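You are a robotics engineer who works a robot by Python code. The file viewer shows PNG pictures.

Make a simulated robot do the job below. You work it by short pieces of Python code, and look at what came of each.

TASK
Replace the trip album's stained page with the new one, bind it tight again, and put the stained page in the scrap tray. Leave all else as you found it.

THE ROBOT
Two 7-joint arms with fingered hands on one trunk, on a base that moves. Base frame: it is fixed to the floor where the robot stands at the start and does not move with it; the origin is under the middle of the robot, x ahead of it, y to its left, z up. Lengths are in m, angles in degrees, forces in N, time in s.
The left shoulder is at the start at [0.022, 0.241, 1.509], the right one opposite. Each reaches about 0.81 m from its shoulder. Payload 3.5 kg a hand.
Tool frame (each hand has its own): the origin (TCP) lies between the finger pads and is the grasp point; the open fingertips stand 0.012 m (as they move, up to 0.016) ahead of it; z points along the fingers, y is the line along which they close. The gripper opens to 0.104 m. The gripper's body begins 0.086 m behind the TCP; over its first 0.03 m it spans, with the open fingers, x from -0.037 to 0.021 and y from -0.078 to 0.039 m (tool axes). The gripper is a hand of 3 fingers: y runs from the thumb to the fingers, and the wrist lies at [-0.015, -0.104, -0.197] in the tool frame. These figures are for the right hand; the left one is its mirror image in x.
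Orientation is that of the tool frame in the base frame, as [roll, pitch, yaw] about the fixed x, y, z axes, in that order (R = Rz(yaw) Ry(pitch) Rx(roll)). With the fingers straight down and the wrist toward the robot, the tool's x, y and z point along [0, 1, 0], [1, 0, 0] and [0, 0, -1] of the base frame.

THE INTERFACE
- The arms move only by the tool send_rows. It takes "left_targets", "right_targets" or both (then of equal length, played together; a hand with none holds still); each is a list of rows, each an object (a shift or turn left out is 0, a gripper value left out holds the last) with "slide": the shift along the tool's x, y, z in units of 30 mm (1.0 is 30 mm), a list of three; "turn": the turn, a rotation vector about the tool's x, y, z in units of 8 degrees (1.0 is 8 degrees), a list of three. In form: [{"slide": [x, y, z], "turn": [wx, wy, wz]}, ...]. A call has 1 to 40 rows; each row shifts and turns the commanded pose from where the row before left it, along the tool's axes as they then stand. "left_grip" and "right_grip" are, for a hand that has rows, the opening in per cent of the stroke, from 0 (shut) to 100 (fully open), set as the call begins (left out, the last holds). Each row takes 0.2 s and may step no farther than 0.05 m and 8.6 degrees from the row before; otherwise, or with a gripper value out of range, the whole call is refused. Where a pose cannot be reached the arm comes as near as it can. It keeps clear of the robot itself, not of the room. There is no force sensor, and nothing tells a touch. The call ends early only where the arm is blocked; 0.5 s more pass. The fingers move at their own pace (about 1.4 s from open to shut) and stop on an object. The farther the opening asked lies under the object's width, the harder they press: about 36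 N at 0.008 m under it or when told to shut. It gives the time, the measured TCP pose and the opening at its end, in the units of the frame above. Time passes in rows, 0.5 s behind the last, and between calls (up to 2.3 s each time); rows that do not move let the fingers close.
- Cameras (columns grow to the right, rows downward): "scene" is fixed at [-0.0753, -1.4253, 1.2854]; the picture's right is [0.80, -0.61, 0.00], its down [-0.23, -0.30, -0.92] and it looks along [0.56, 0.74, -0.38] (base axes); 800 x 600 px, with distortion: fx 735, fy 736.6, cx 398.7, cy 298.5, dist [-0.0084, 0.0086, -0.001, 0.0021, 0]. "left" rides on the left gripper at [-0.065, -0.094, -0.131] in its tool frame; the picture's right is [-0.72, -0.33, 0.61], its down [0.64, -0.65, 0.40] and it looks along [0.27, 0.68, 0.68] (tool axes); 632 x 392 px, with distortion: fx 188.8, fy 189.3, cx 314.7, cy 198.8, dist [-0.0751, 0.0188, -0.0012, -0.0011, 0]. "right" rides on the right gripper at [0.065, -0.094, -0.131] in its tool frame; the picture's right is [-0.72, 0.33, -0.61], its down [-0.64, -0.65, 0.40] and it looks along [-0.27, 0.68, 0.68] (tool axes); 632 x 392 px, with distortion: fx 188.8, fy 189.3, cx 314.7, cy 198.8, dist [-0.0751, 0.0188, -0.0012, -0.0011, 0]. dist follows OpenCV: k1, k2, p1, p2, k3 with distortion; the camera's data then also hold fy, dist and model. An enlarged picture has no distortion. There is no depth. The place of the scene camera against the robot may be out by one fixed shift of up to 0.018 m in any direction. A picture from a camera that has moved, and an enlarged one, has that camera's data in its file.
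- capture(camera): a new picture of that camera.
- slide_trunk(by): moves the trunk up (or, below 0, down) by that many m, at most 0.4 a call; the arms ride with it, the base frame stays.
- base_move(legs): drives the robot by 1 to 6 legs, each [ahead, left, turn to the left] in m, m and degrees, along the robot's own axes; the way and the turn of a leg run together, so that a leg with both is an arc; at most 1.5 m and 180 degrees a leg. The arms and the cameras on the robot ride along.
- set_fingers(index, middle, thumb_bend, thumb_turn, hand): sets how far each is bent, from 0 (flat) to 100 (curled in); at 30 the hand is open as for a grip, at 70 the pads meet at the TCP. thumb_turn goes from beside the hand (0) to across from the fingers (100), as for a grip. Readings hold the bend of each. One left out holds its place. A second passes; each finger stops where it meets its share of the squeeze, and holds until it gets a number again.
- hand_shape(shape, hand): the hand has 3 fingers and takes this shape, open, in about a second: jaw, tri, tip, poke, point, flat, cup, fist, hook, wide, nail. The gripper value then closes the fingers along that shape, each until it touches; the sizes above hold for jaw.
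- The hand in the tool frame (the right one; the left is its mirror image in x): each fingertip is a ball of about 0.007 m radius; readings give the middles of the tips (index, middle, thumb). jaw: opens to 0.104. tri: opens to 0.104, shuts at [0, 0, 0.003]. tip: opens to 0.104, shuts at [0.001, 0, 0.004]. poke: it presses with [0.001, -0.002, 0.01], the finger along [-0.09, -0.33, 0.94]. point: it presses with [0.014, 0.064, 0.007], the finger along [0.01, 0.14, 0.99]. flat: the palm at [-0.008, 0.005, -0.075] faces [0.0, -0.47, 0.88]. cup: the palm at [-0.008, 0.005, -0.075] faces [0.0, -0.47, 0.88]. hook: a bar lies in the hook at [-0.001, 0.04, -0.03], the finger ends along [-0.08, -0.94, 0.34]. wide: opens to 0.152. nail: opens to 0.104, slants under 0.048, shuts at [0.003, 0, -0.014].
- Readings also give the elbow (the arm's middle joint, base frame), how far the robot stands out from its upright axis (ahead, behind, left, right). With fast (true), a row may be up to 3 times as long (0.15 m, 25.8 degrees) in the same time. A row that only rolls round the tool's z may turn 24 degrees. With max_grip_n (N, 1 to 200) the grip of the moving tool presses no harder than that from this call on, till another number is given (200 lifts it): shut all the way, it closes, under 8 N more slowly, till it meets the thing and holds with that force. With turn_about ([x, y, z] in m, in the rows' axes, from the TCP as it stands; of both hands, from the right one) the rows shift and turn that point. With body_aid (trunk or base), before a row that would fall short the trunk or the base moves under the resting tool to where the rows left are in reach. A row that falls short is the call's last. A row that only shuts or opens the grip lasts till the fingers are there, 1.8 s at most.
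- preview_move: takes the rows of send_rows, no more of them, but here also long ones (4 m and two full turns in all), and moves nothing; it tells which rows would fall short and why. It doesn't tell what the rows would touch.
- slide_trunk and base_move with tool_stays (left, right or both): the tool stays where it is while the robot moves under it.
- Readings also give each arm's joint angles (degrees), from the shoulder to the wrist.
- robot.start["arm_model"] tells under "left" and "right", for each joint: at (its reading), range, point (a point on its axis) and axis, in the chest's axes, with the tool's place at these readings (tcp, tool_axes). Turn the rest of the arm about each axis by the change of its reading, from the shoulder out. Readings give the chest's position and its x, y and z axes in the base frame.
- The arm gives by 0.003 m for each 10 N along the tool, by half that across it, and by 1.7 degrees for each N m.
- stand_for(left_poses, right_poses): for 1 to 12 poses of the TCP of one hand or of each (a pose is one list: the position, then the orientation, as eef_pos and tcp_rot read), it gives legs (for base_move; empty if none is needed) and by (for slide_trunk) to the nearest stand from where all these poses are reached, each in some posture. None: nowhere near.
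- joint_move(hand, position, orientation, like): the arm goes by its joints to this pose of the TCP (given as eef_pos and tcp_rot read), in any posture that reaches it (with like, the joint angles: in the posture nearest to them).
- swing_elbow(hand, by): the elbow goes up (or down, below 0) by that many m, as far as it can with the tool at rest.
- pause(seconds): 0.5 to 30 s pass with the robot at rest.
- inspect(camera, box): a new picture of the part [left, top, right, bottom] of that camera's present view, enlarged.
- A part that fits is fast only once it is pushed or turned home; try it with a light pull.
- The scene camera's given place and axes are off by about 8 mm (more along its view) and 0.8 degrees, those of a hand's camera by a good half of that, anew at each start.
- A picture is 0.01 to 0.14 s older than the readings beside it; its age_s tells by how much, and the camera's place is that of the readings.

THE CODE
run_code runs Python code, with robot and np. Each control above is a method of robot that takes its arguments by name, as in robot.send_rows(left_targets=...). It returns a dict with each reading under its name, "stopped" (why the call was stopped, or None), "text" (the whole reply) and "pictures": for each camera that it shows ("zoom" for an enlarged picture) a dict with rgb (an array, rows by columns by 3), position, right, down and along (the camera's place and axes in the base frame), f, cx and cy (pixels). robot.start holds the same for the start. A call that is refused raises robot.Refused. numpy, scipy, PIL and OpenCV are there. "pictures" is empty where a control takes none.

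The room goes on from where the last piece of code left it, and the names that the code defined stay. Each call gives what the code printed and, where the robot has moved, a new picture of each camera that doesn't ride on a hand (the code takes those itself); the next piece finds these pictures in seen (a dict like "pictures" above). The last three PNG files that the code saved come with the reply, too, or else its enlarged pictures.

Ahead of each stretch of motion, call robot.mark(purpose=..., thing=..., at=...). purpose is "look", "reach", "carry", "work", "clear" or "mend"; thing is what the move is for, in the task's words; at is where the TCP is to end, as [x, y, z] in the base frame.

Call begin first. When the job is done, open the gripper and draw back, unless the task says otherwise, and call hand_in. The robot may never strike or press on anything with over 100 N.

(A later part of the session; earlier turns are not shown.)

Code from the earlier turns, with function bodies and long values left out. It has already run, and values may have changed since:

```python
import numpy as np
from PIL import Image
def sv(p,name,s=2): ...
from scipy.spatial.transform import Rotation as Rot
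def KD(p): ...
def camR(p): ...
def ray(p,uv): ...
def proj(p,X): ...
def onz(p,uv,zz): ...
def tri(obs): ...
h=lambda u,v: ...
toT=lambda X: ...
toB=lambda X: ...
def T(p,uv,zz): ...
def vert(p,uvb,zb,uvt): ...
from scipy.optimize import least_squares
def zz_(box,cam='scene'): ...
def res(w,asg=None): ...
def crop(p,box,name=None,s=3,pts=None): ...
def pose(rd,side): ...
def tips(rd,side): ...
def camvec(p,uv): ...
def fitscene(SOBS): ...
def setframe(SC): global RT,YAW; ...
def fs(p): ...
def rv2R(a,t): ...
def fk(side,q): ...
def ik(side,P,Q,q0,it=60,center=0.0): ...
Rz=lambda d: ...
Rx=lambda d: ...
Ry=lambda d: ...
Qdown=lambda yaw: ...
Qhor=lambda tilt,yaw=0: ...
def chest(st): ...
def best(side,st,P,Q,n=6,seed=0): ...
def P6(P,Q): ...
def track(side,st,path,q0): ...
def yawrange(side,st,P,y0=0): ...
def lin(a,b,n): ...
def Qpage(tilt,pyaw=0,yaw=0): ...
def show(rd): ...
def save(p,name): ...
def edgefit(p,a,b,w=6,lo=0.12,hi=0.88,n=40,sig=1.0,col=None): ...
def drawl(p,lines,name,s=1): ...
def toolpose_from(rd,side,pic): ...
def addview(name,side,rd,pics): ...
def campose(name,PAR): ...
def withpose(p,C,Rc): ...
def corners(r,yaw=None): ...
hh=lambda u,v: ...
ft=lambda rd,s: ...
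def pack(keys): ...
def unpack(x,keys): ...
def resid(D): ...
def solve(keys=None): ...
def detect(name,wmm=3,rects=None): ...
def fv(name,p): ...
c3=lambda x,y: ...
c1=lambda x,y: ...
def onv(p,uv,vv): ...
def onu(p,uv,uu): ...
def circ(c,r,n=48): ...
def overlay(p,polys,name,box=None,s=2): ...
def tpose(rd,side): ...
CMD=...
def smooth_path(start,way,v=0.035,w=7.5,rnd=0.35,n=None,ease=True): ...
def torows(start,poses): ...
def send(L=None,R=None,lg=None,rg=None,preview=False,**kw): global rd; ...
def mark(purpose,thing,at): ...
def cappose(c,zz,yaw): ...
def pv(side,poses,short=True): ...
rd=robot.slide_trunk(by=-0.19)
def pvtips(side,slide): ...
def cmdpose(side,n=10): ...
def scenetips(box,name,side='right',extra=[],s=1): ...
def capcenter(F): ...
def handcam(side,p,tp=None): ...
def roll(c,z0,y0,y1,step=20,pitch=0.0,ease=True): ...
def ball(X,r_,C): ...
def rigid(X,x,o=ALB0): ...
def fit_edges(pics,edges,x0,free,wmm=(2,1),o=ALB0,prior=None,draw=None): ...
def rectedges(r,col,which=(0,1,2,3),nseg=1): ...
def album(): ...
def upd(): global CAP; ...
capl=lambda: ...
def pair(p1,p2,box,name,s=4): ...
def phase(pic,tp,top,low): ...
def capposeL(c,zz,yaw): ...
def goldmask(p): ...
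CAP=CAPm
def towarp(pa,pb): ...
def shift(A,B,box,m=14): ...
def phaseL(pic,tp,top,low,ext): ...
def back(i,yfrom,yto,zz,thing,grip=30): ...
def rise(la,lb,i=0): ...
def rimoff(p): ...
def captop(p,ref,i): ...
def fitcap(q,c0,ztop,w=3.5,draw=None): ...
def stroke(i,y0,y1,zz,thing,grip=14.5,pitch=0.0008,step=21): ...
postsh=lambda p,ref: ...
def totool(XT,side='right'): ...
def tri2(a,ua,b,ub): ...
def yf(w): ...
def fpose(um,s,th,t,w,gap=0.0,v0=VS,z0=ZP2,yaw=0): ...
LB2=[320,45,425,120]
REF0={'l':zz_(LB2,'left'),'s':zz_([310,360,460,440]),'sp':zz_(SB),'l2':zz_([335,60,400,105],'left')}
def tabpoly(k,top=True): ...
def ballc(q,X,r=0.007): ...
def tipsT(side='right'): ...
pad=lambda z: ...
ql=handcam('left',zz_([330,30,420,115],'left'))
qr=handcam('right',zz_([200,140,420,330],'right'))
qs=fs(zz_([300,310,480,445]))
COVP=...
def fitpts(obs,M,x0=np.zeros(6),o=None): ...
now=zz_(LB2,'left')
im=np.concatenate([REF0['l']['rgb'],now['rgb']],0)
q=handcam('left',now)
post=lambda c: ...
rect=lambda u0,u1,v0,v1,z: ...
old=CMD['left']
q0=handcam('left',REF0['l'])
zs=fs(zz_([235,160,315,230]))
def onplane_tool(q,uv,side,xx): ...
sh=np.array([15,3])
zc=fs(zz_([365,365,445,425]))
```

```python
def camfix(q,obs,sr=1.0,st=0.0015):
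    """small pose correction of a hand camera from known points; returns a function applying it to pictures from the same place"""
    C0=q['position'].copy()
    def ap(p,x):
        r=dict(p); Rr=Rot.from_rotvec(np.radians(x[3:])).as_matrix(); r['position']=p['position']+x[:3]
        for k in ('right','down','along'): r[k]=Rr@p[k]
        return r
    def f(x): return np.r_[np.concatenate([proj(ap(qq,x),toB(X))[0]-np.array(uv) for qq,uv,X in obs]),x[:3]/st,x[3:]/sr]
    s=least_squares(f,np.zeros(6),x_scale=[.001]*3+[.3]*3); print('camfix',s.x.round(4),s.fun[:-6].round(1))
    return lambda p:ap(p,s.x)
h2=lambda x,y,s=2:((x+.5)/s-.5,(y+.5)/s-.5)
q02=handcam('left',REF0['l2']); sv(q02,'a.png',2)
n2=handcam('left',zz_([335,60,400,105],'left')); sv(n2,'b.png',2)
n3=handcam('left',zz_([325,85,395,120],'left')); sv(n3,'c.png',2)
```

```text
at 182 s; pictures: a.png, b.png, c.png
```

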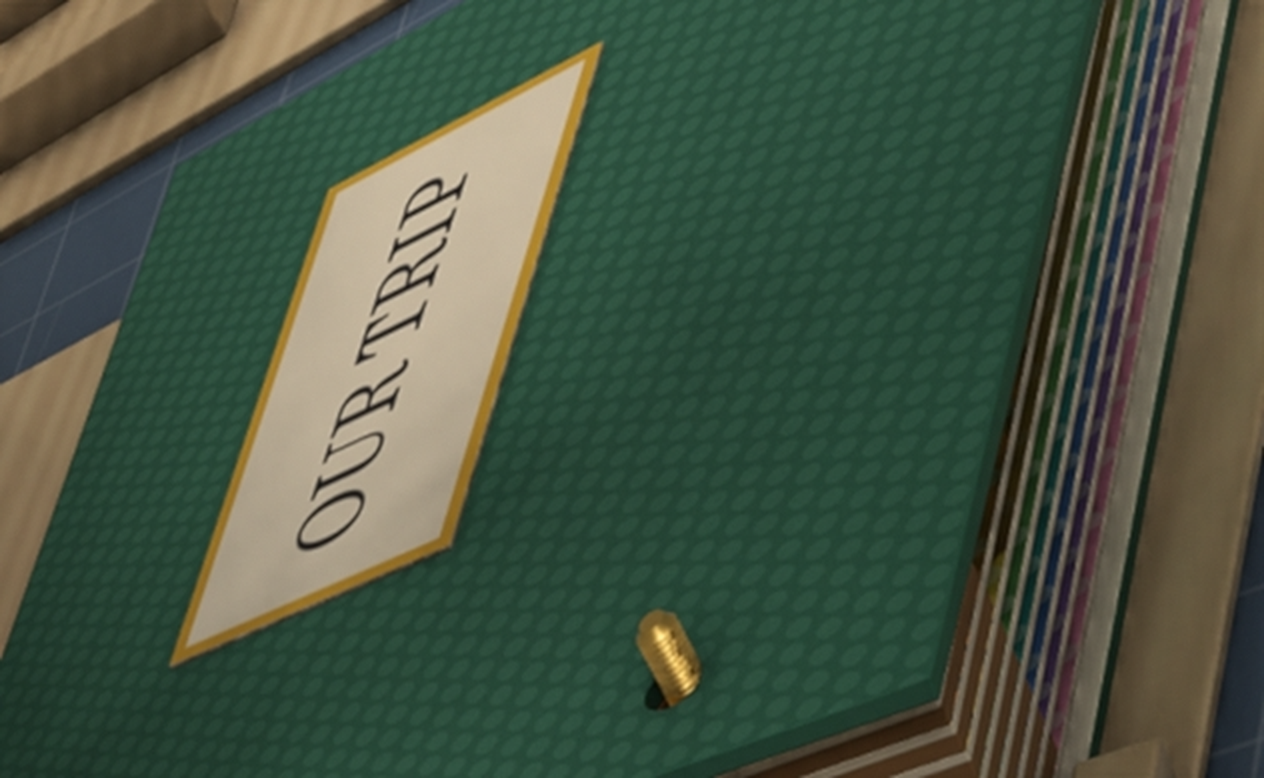

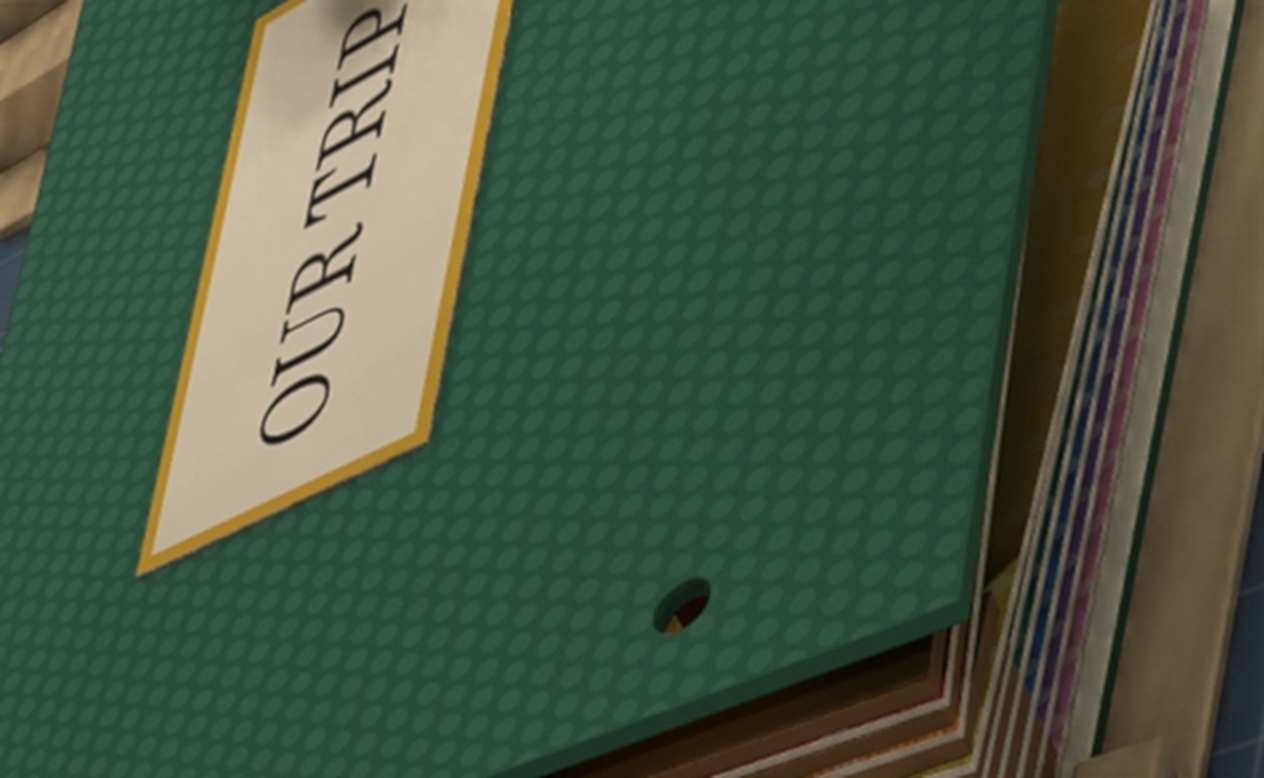

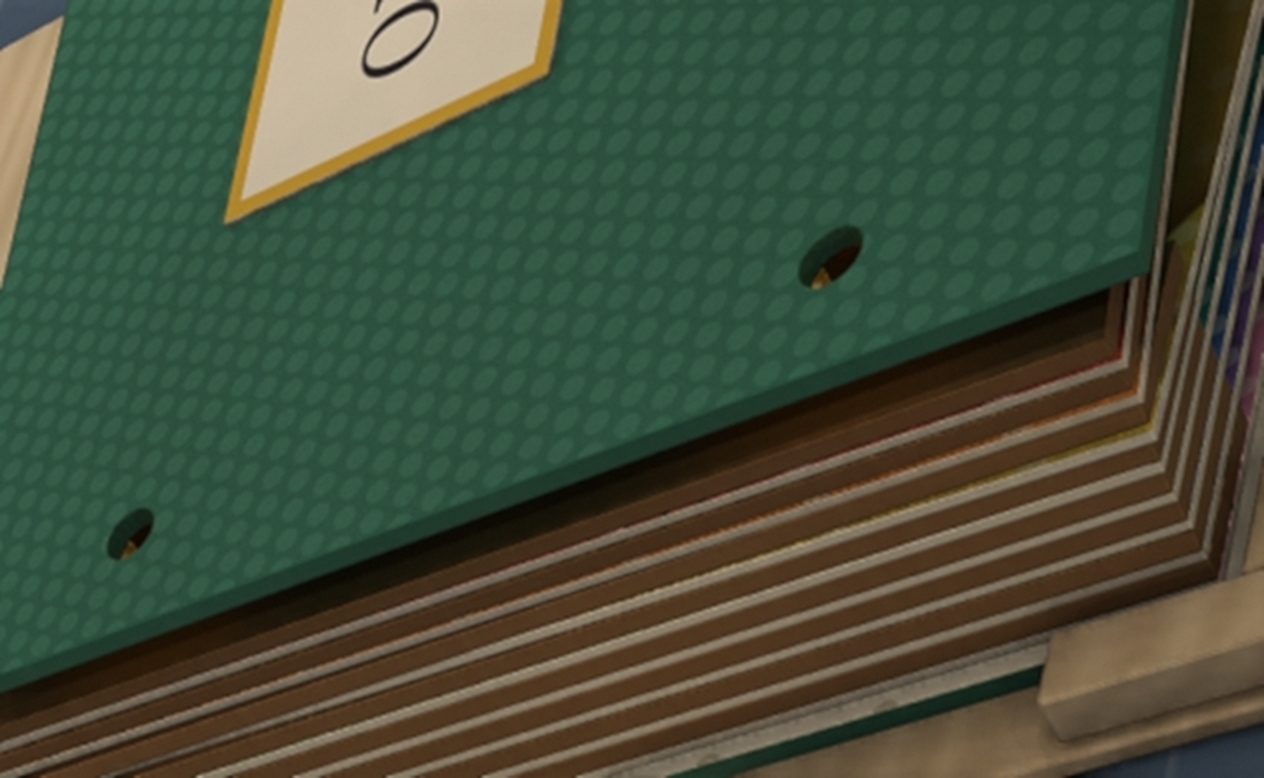

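```python
q0=handcam('left',REF0['l'])
fixL=camfix(q0,[(q0,h2(587,534),(0.6225,-0.4155,0.853)),(q0,h2(220,683),(0.7123,-0.416,0.853)),(q02,h2(655,615),(0.6225,-0.4155,0.853))])
overlay(fixL(q0),[post(CAP[0]),post(CAP[1]),rect(0.576,0.757,-0.6,-0.393,0.811),rect(0.592,0.742,-0.5643,-0.406,0.8248),rect(0.589,0.745,-0.585,-0.403,0.8439)],'a.png',s=2)
qlf=fixL(ql); n3f=fixL(n3)
obs=[(n3f,h2(1146,252),'sn'),(qlf,h2(511,203),'l1'),(qlf,h2(359,294),'l2'),(n3f,h2(224,223),'l3'),(n3f,h2(549,75),'l4'),(n3f,h2(830,257),'hn'),(n3f,h2(130,534),'hf'),(qlf,h2(269,274),'ff'),
     (qs,(57,269),'fn'),(qs,(624,199),'ff')]
x,r=fitpts(obs,COVP); print(x,r)
obs2=obs+[(qr,h2(322,450),'hf'),(qr,h2(531,595),'hn'),(qr,h2(516,75),'ff'),(qr,h2(1034,552),'fn'),(qr,h2(576,288),'l2'),(qr,h2(389,421),'l3'),(qr,h2(505,507),'l4')]
x2,r=fitpts(obs2,COVP); print(x2,r)
for xx in (x,x2):
    W_={k:rigid(np.array([v]),xx)[0] for k,v in COVP.items()}
    for k in ['hn','hf','sn','fn','ff']: print(k,W_[k].round(4),totool(W_[k]).round(4))
    nrm=Rot.from_rotvec(np.radians(xx[3:])).apply([0,0,1.]); print('tips over cover top',((tipsT()-W_['hn'])@nrm).round(4))
for uv in [(830,257),(130,534)]: print([T(n3f,h2(*uv),z).round(4) for z in (0.854,0.856)])
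```

```text
camfix [-0.      0.0002  0.0002 -0.4267 -0.5939  0.199 ] [ 0.2  0.  -0.3 -0.   0.  -0. ]
[-0.0048  0.0037  0.0116 -6.8379 -0.569  -0.6814] [-1.2 -3.2  2.6  0.4  2.6  0.   1.   0.8  2.1 -0.  -0.7  3.6 -0.8 -0.7  2.9 -0.5  1.2  0.   1.5 -3.1]
[-0.005   0.003   0.0112 -6.9911 -0.4096 -0.9592] [ 0.1 -3.2  4.4 -1.1  4.3 -1.4  3.9 -0.9  4.7 -1.5  1.1  3.   1.9 -2.   4.8 -2.2 -2.4  0.1 -0.8 -0.5 -7.7 -2.5 -7.2 -3.3 -6.  -4.2 -3.9  0.7 -7.4
 -2.2 -8.1 -2.  -6.2 -2.3]
hn [ 0.6177 -0.4113  0.855 ] [-0.054  -0.0171  0.1311]
hf [ 0.7075 -0.4128  0.856 ] [ 0.0358 -0.0176  0.1294]
sn [ 0.5844 -0.3985  0.8532] [-0.0873 -0.0181  0.144 ]
fn [ 0.5821 -0.5792  0.8748] [-0.0896 -0.0013 -0.0373]
ff [ 0.7381 -0.581   0.8765] [ 0.0664 -0.0023 -0.0393]
tips over cover top [-0.0218 -0.0202  0.0122]
hn [ 0.6175 -0.4118  0.8547] [-0.0541 -0.0167  0.1307]
hf [ 0.7073 -0.4137  0.8555] [ 0.0357 -0.0169  0.1286]
sn [ 0.5843 -0.3988  0.8529] [-0.0874 -0.0177  0.1438]
fn [ 0.5811 -0.5794  0.875 ] [-0.0906 -0.0015 -0.0375]
ff [ 0.7371 -0.582   0.8763] [ 0.0654 -0.0019 -0.0402]
tips over cover top [-0.0216 -0.0201  0.0124]
[array([ 0.6185, -0.4138,  0.854 ]), array([ 0.617, -0.411,  0.856])]
[array([ 0.7095, -0.4154,  0.854 ]), array([ 0.7072, -0.4125,  0.856 ])]
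at 182 s; pictures: a.png
```

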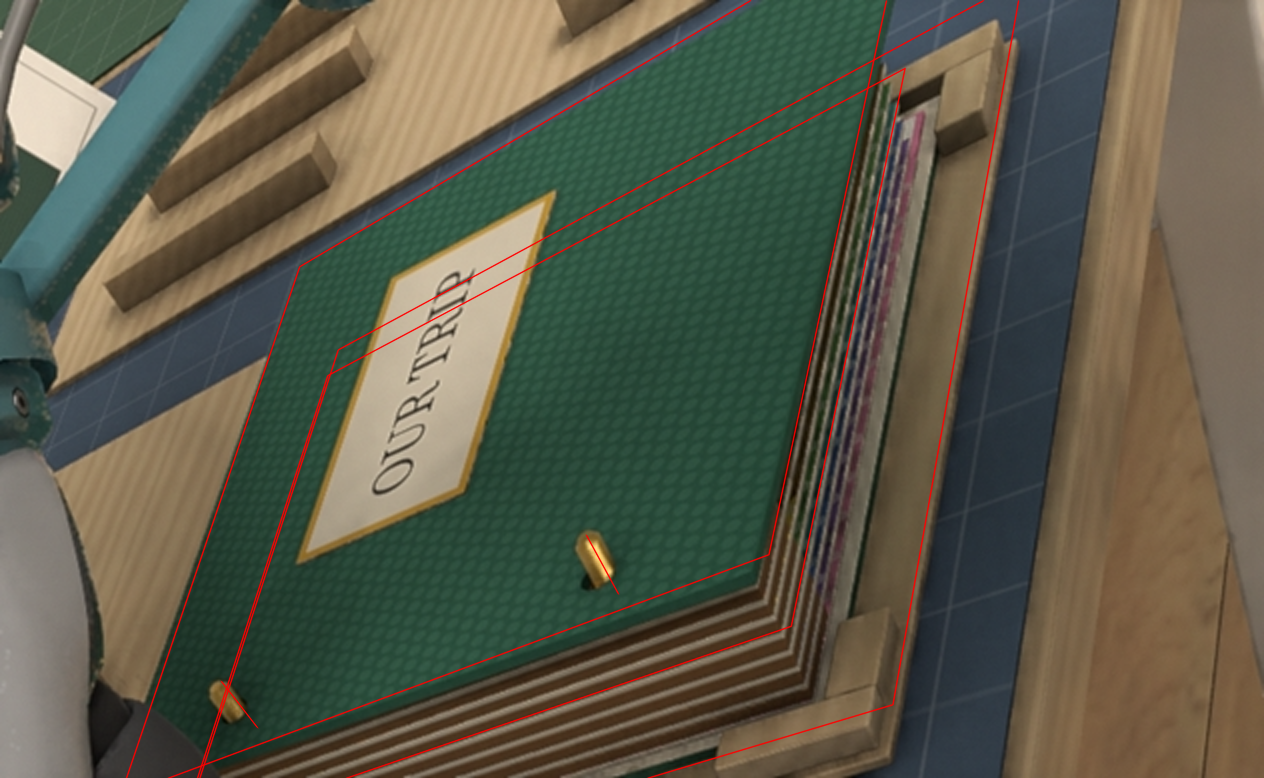

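```python
XC=x.copy()
def covpt(u,v,dz=-0.0015,xx=None): return rigid(np.array([[u,v,0.8439+dz]]),XC if xx is None else xx)[0]
YL=-140; WL=0.065
QL=Qdown(YL)@Rx(-4.0)
th_=QL@np.array([0,-0.041,0.003]); mi_=QL@np.array([0.011,0.040,0.004]); ix_=QL@np.array([-0.006,0.040,0.004])
print(th_,mi_,ix_)
sp=covpt(0.635,-0.4005); ne=covpt(0.589,-0.455); print(sp,ne)
TC=np.array([ne[0]-0.007-mi_[0],sp[1]+0.008-th_[1],sp[2]-th_[2]]); print(TC,TC+th_,TC+mi_,TC+ix_)
preL=TC+[-0.005,0.005,0]
way=[(np.array([0.585,-0.27,0.925]),Qdown(-85)),(preL+[0,0.008,0.04],Qdown(YL+5)),(preL+[0,0,0.004],QL)]
psL=smooth_path(CMD['left'],way,v=0.03,w=7.5); print(len(psL),pv('left',psL))
```

```text
[ 0.0312  0.0262 -0.0059] [-0.0237 -0.0343 -0.0012] [-0.0346 -0.0212 -0.0012]
[ 0.6304 -0.3968  0.8519] [ 0.5837 -0.4504  0.8579]
[ 0.6004 -0.4149  0.8577] [ 0.6316 -0.3888  0.8519] [ 0.5767 -0.4492  0.8565] [ 0.5658 -0.4362  0.8565]
15 every row is in reach
at 182 s; pictures: scene
```

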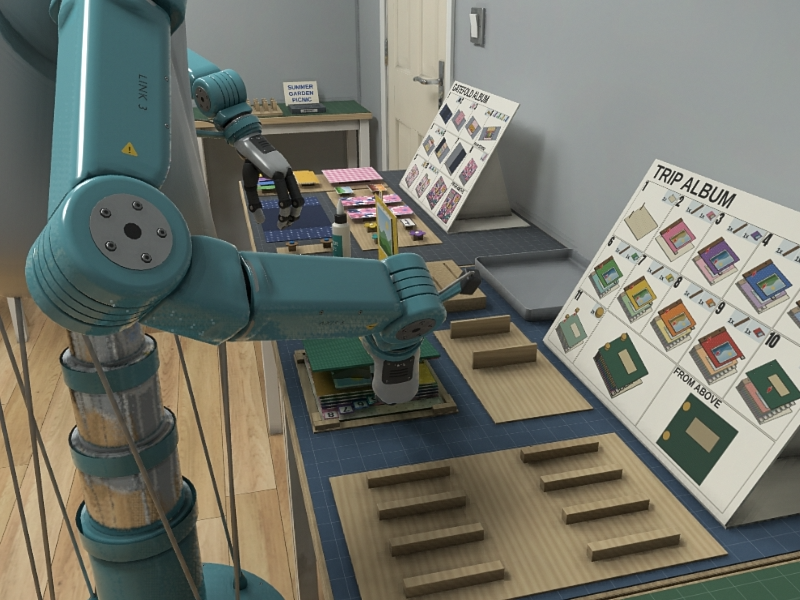

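```python
PR,QR=CMD['right']
mark('mend','album cover, back onto its posts',psL[-1][0])
send(L=psL,R=[(PR+[0,0,0.001],QR),(PR+[0,0,0.002],QR)],lg=62)
print(rd['left_fingertips'])
CMD['left']=cmdpose('left'); CMD['right']=cmdpose('right')
pl=robot.capture(camera='left')['pictures']['left']; sv(pl,'a.png',2)
ZA=zz_([240,140,400,260],'left'); sv(ZA,'b.png',2)
```

```text
left t 185.3 at [ 0.5953 -0.4125  0.8625] err mm [-0.1 -2.6  0.8] deg [-0.2  0.1 -0.2] w 0.0633 q [57.1, -10.2, -96.1, 59.9, 100.9, -72.9, -94.9]
right t 185.3 at [ 0.6714 -0.5428  0.8687] err mm [-0.3  0.2  0.8] deg [-0.2 -0.3 -0. ] w 0.0171 q [-29.4, 41.1, 5.3, 106.9, 80.8, -60.4, 99.0]
[[-0.0058, 0.0391, 0.0043], [0.0113, 0.0386, 0.0039], [-0.0003, -0.0399, 0.0034]]
at 185 s; pictures: scene, a.png, b.png
```

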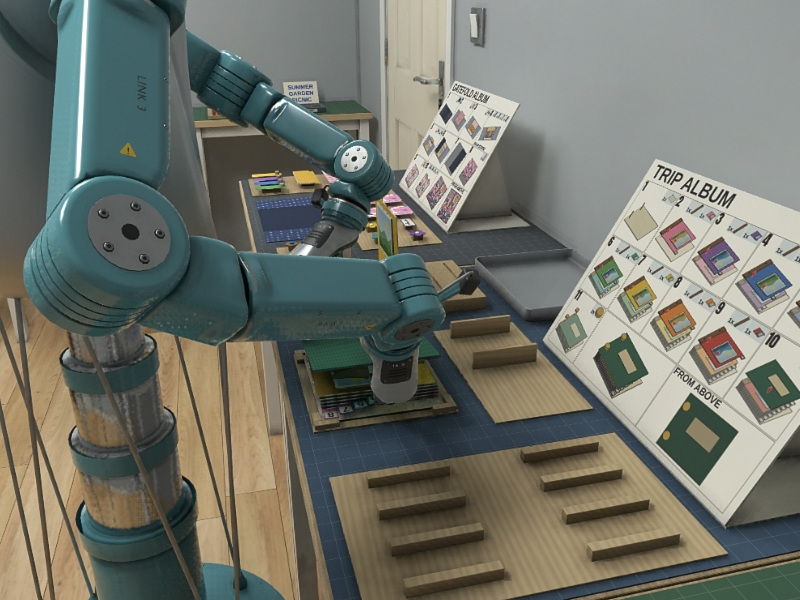

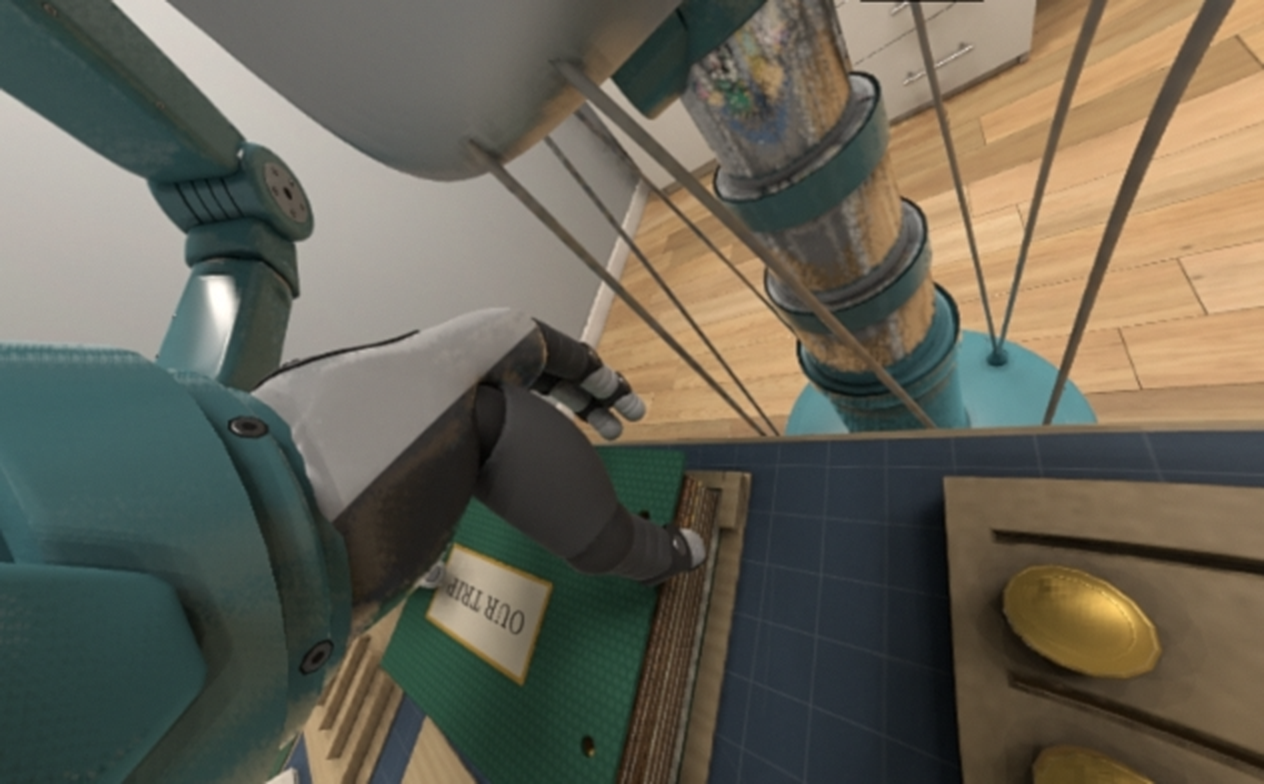

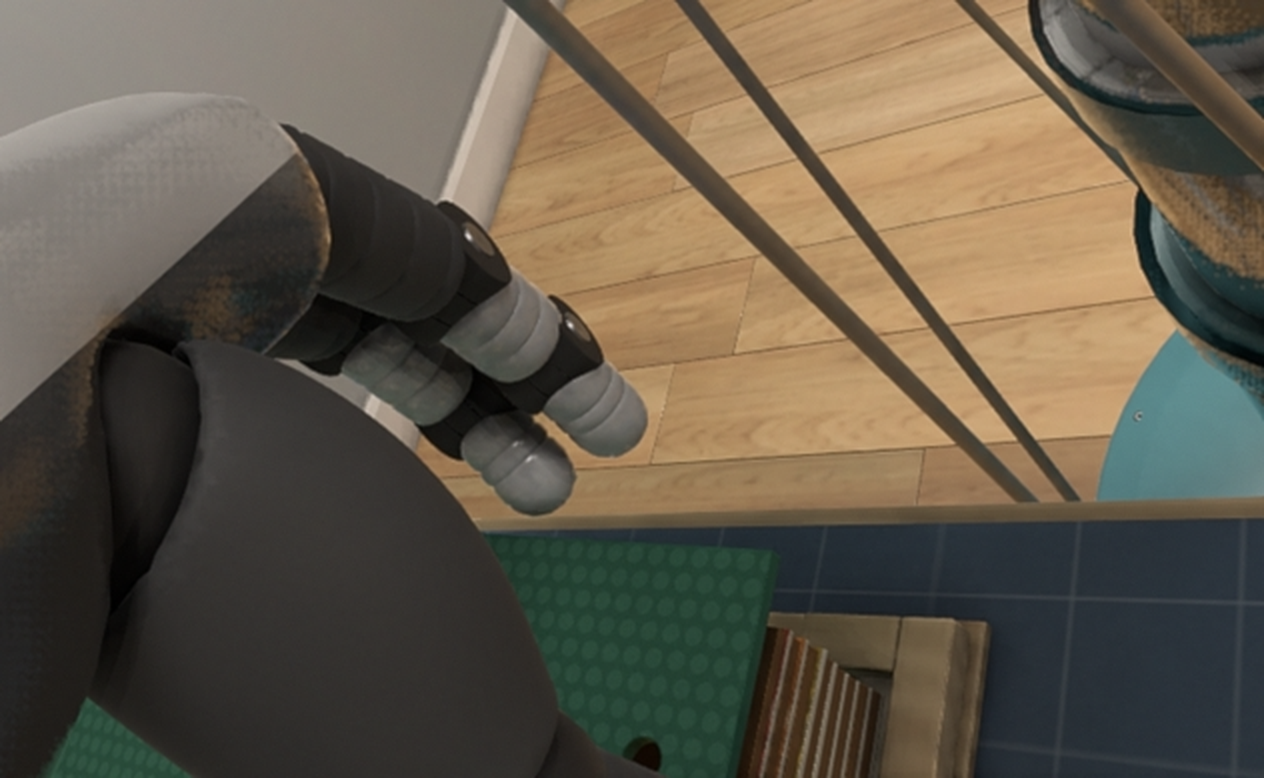

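```python
Z1_=handcam('left',zz_([295,210,385,290],'left')); Z2_=handcam('left',zz_([265,350,335,390],'left')); Z3_=handcam('left',zz_([180,210,390,390],'left'))
def covpoly(xx,top=True):
    z=0.8439 if top else 0.8409
    return toB(rigid(np.array([[0.589,-0.585,z],[0.589,-0.403,z],[0.745,-0.403,z],[0.745,-0.585,z],[0.589,-0.585,z]]),xx))
def dens(X,n=20): return np.concatenate([np.linspace(a,b,n) for a,b in zip(X[:-1],X[1:])])
for q,n in [(Z1_,'a.png'),(Z2_,'b.png')]:
    overlay(q,[dens(covpoly(XC))]+[ballc(q,x_) for x_ in tipsT('left')]+[post(CAP[0]),post(CAP[1])],n,s=2)
sv(Z3_,'c.png',2)
```

```text
at 185 s; pictures: a.png, b.png, c.png
```

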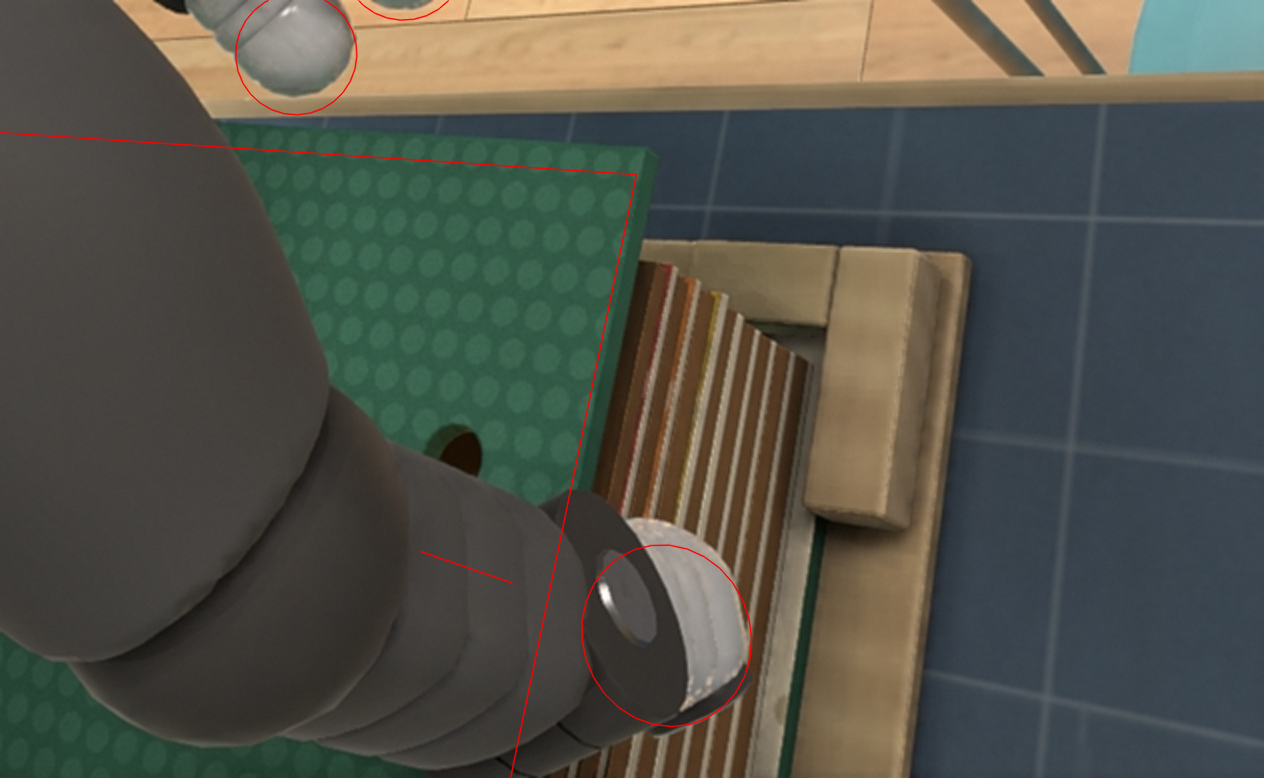

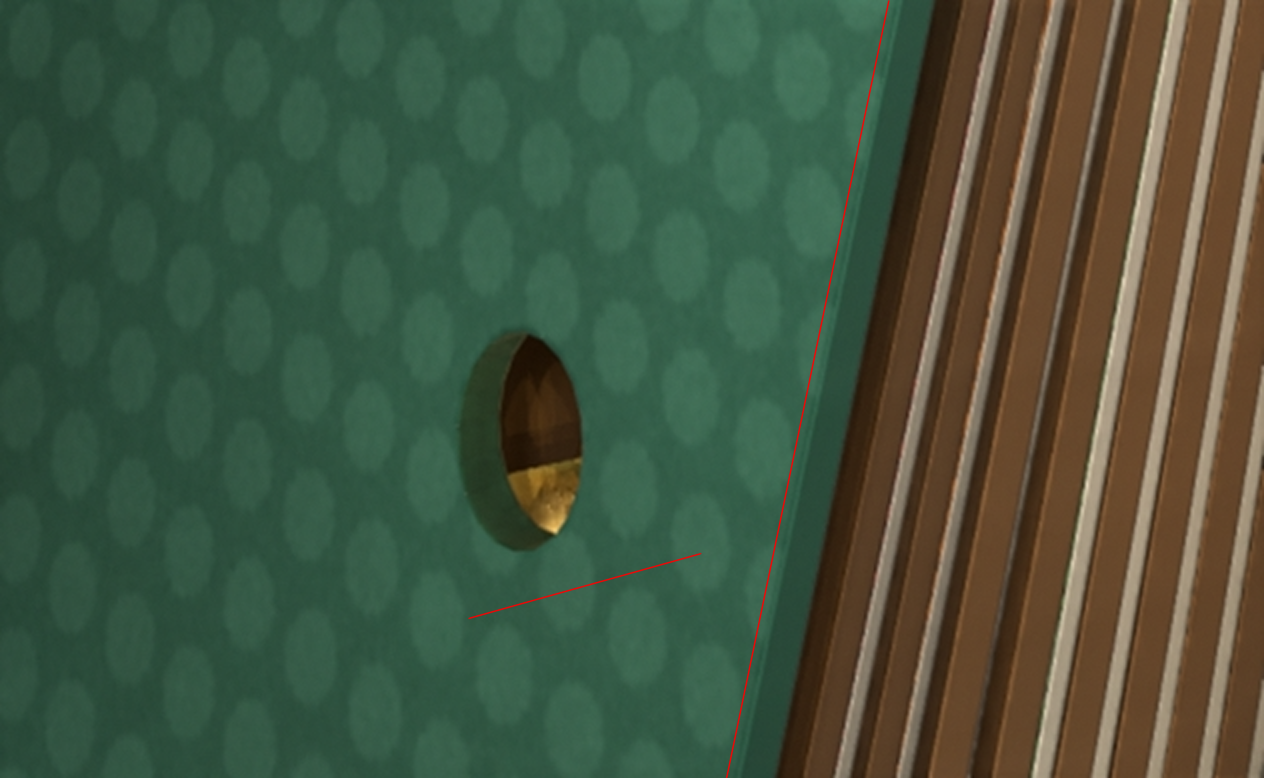

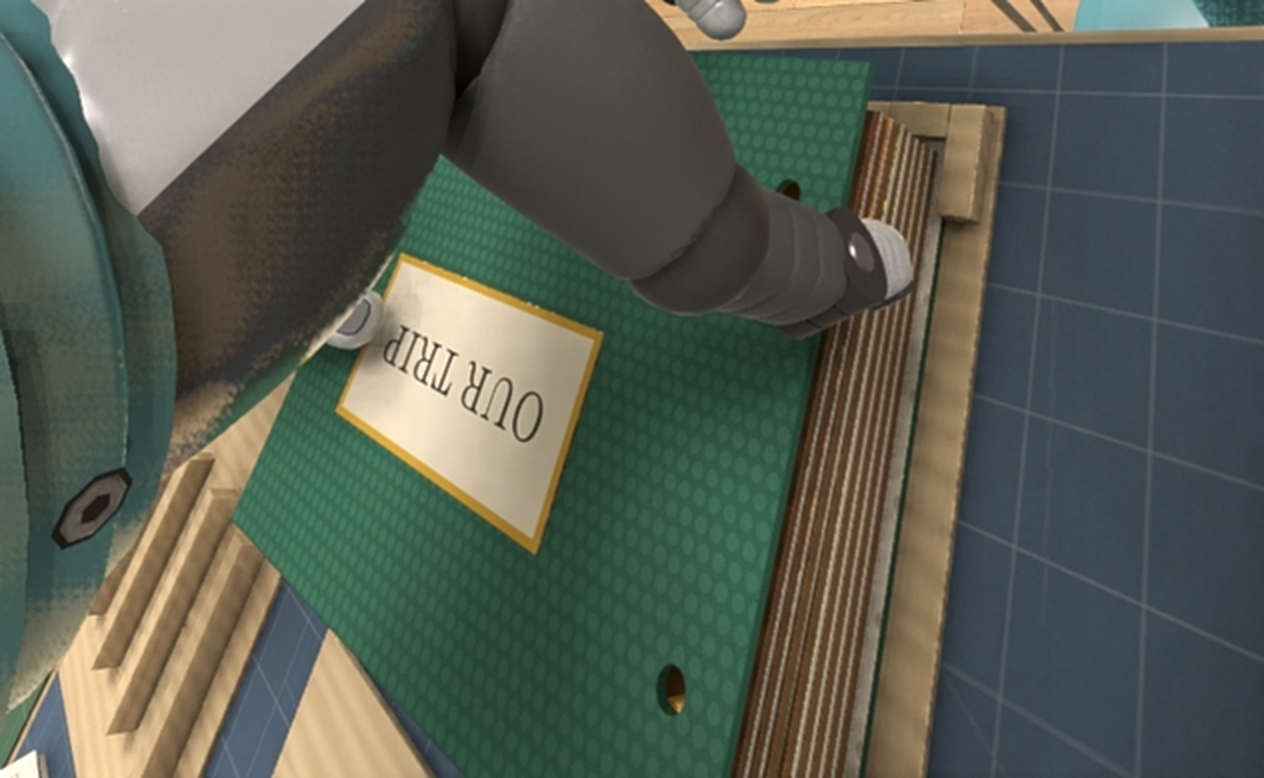

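```python
F=ft(rd,'left'); th_=QL@F[2]; mi_=QL@F[1]
TC=np.array([ne[0]-0.007-mi_[0],sp[1]+0.008-th_[1],sp[2]-th_[2]+0.0003]); print(TC,CMD['left'][0])
D=np.array([0.0048,-0.004,0])
poses=[(TC+[-0.003,0.003,0.001],QL),(TC+[-0.001,0.001,0],QL),(TC+D*0.15,QL),(TC+D*0.45,QL),(TC+D*0.75,QL)]
mark('mend','album cover, back onto its posts',poses[-1][0])
send(L=poses)
Z1b=handcam('left',zz_([295,210,385,290],'left')); Z2b=handcam('left',zz_([265,345,335,390],'left'))
sv(Z1b,'a.png',2); sv(Z2b,'b.png',2); sv(zz_([200,200,400,330],'right'),'c.png',2)
```

```text
[ 0.5992 -0.4144  0.8584] [ 0.5954 -0.41    0.8622]
left t 186.5 at [ 0.6025 -0.4177  0.8586] err mm [-0.2 -0.3  0.2] deg [-0.   0.   0.3] w 0.0637 q [54.5, -12.5, -92.2, 54.8, 97.1, -75.5, -96.8]
at 187 s; pictures: scene, a.png, b.png, c.png
```

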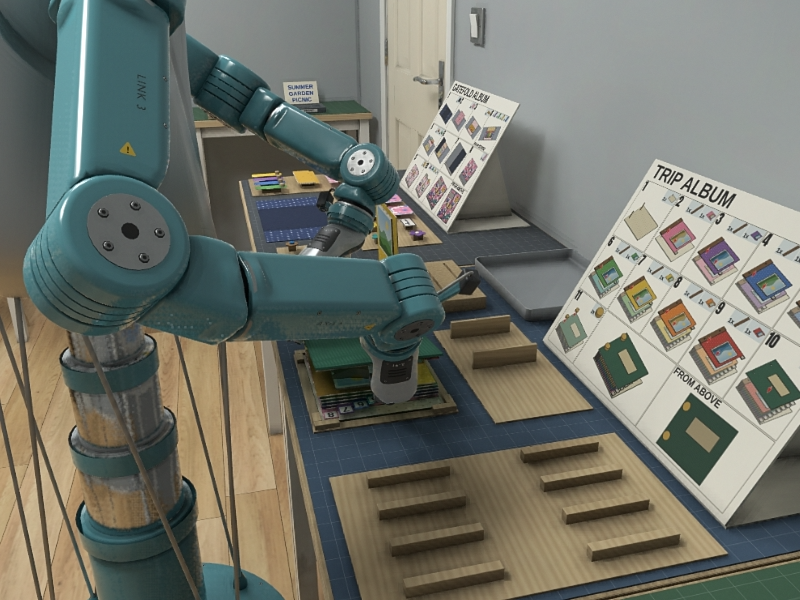

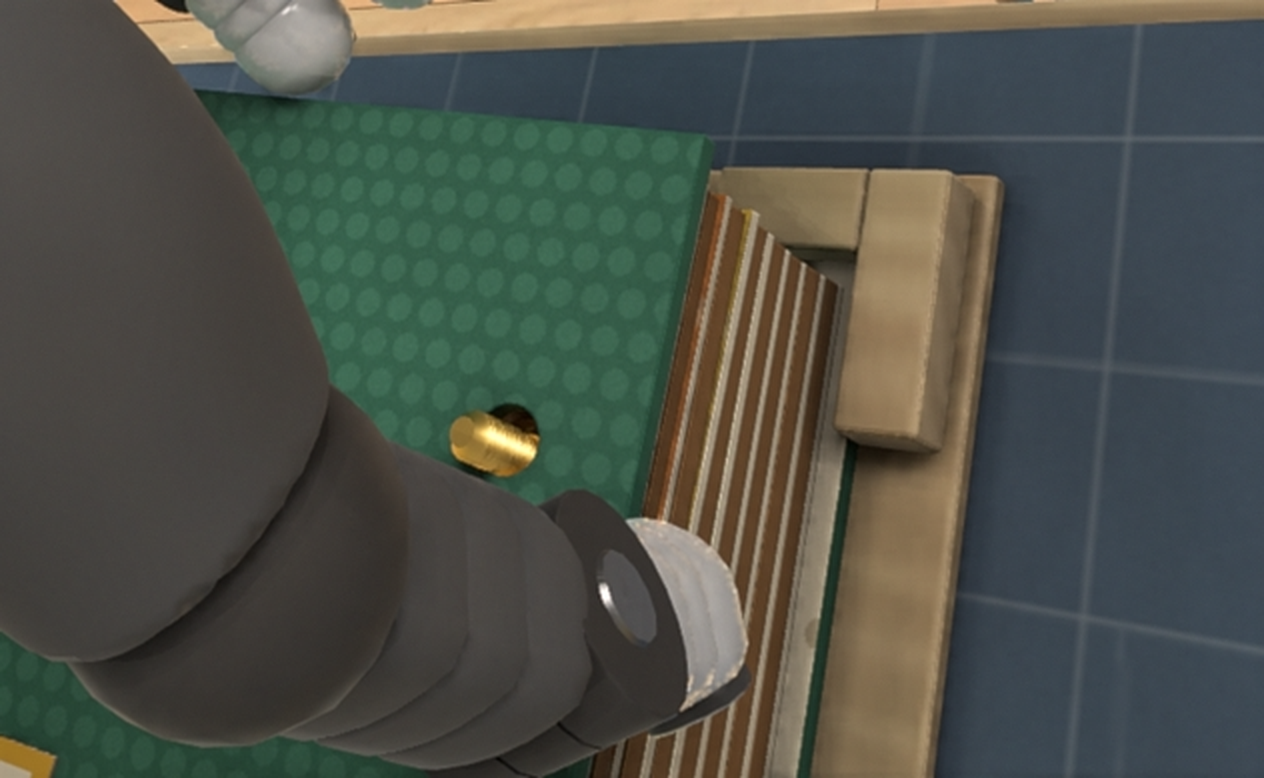

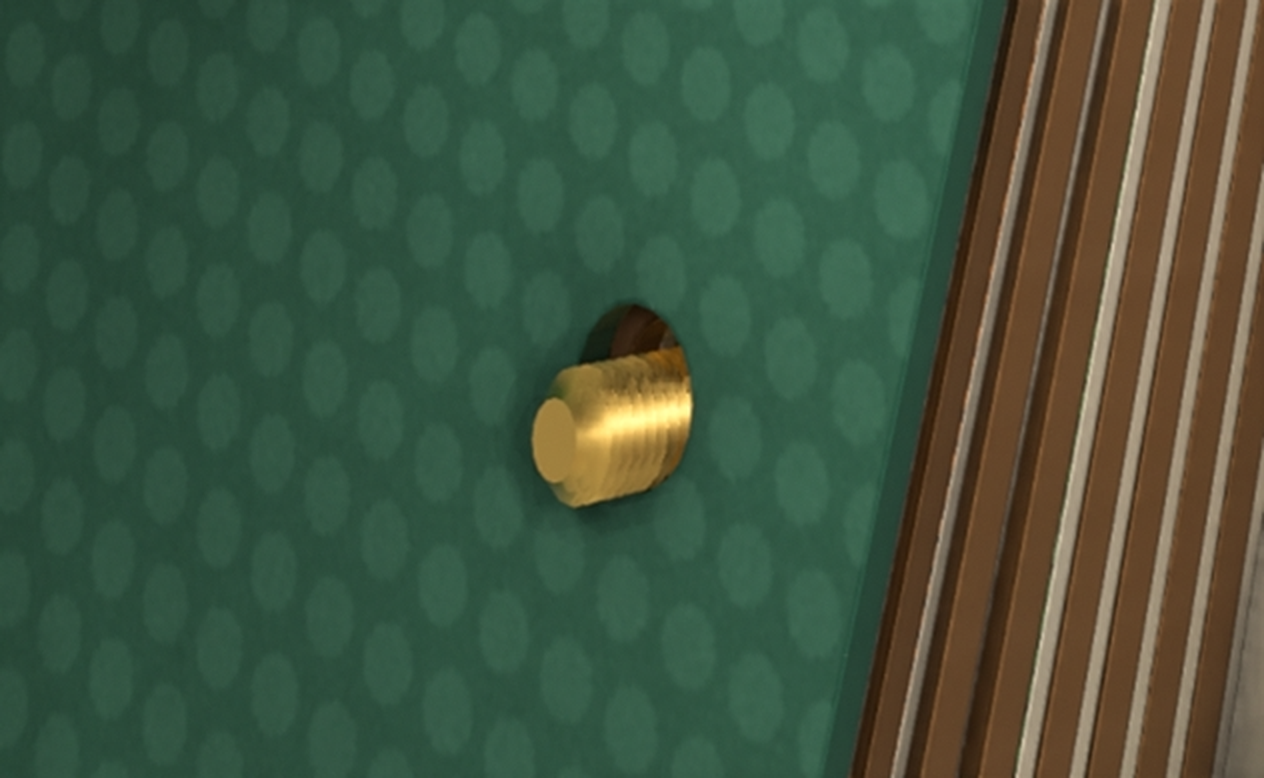

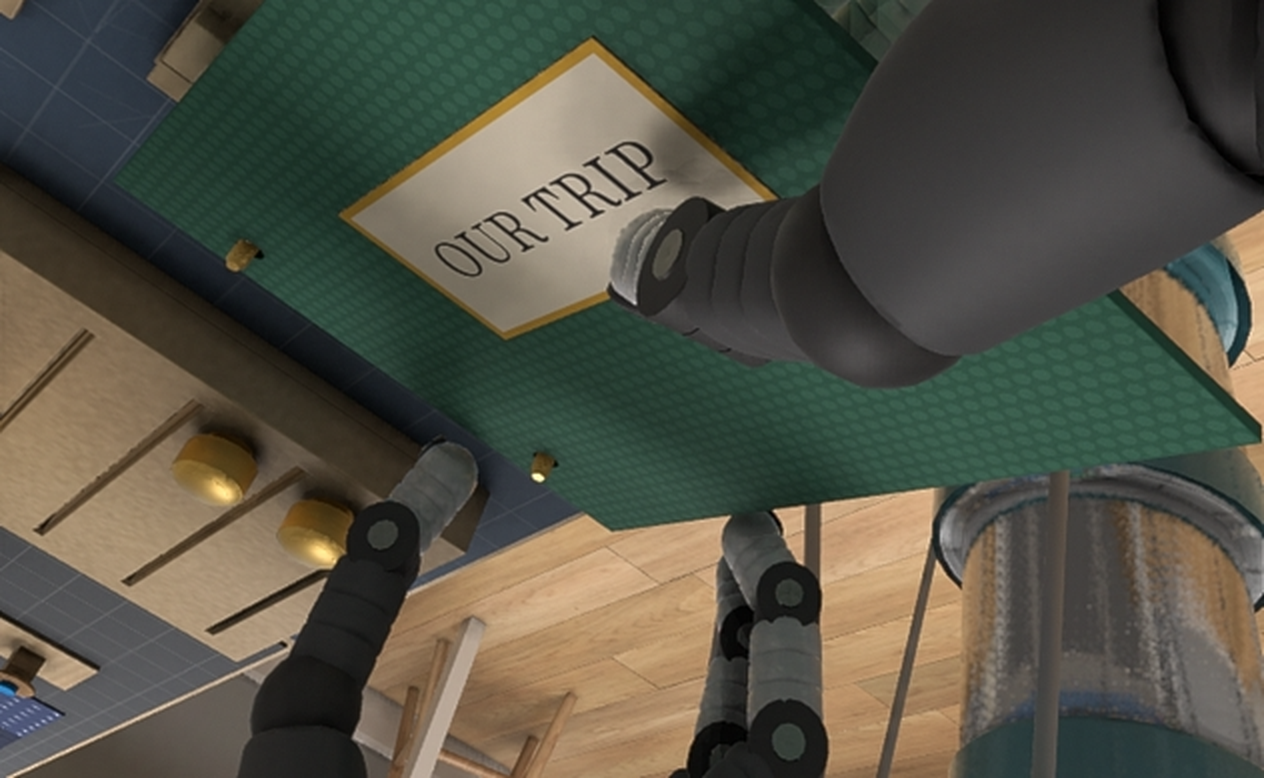

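```python
CMD['left']=cmdpose('left')
Zn=handcam('left',zz_([335,215,375,255],'left')); Zf=handcam('left',zz_([290,340,340,390],'left')); Zm=handcam('left',zz_([300,285,370,335],'left'))
sv(Zn,'a.png',2); sv(Zf,'b.png',2); sv(Zm,'c.png',2)
```

```text
at 187 s; pictures: scene, a.png, b.png, c.png
```

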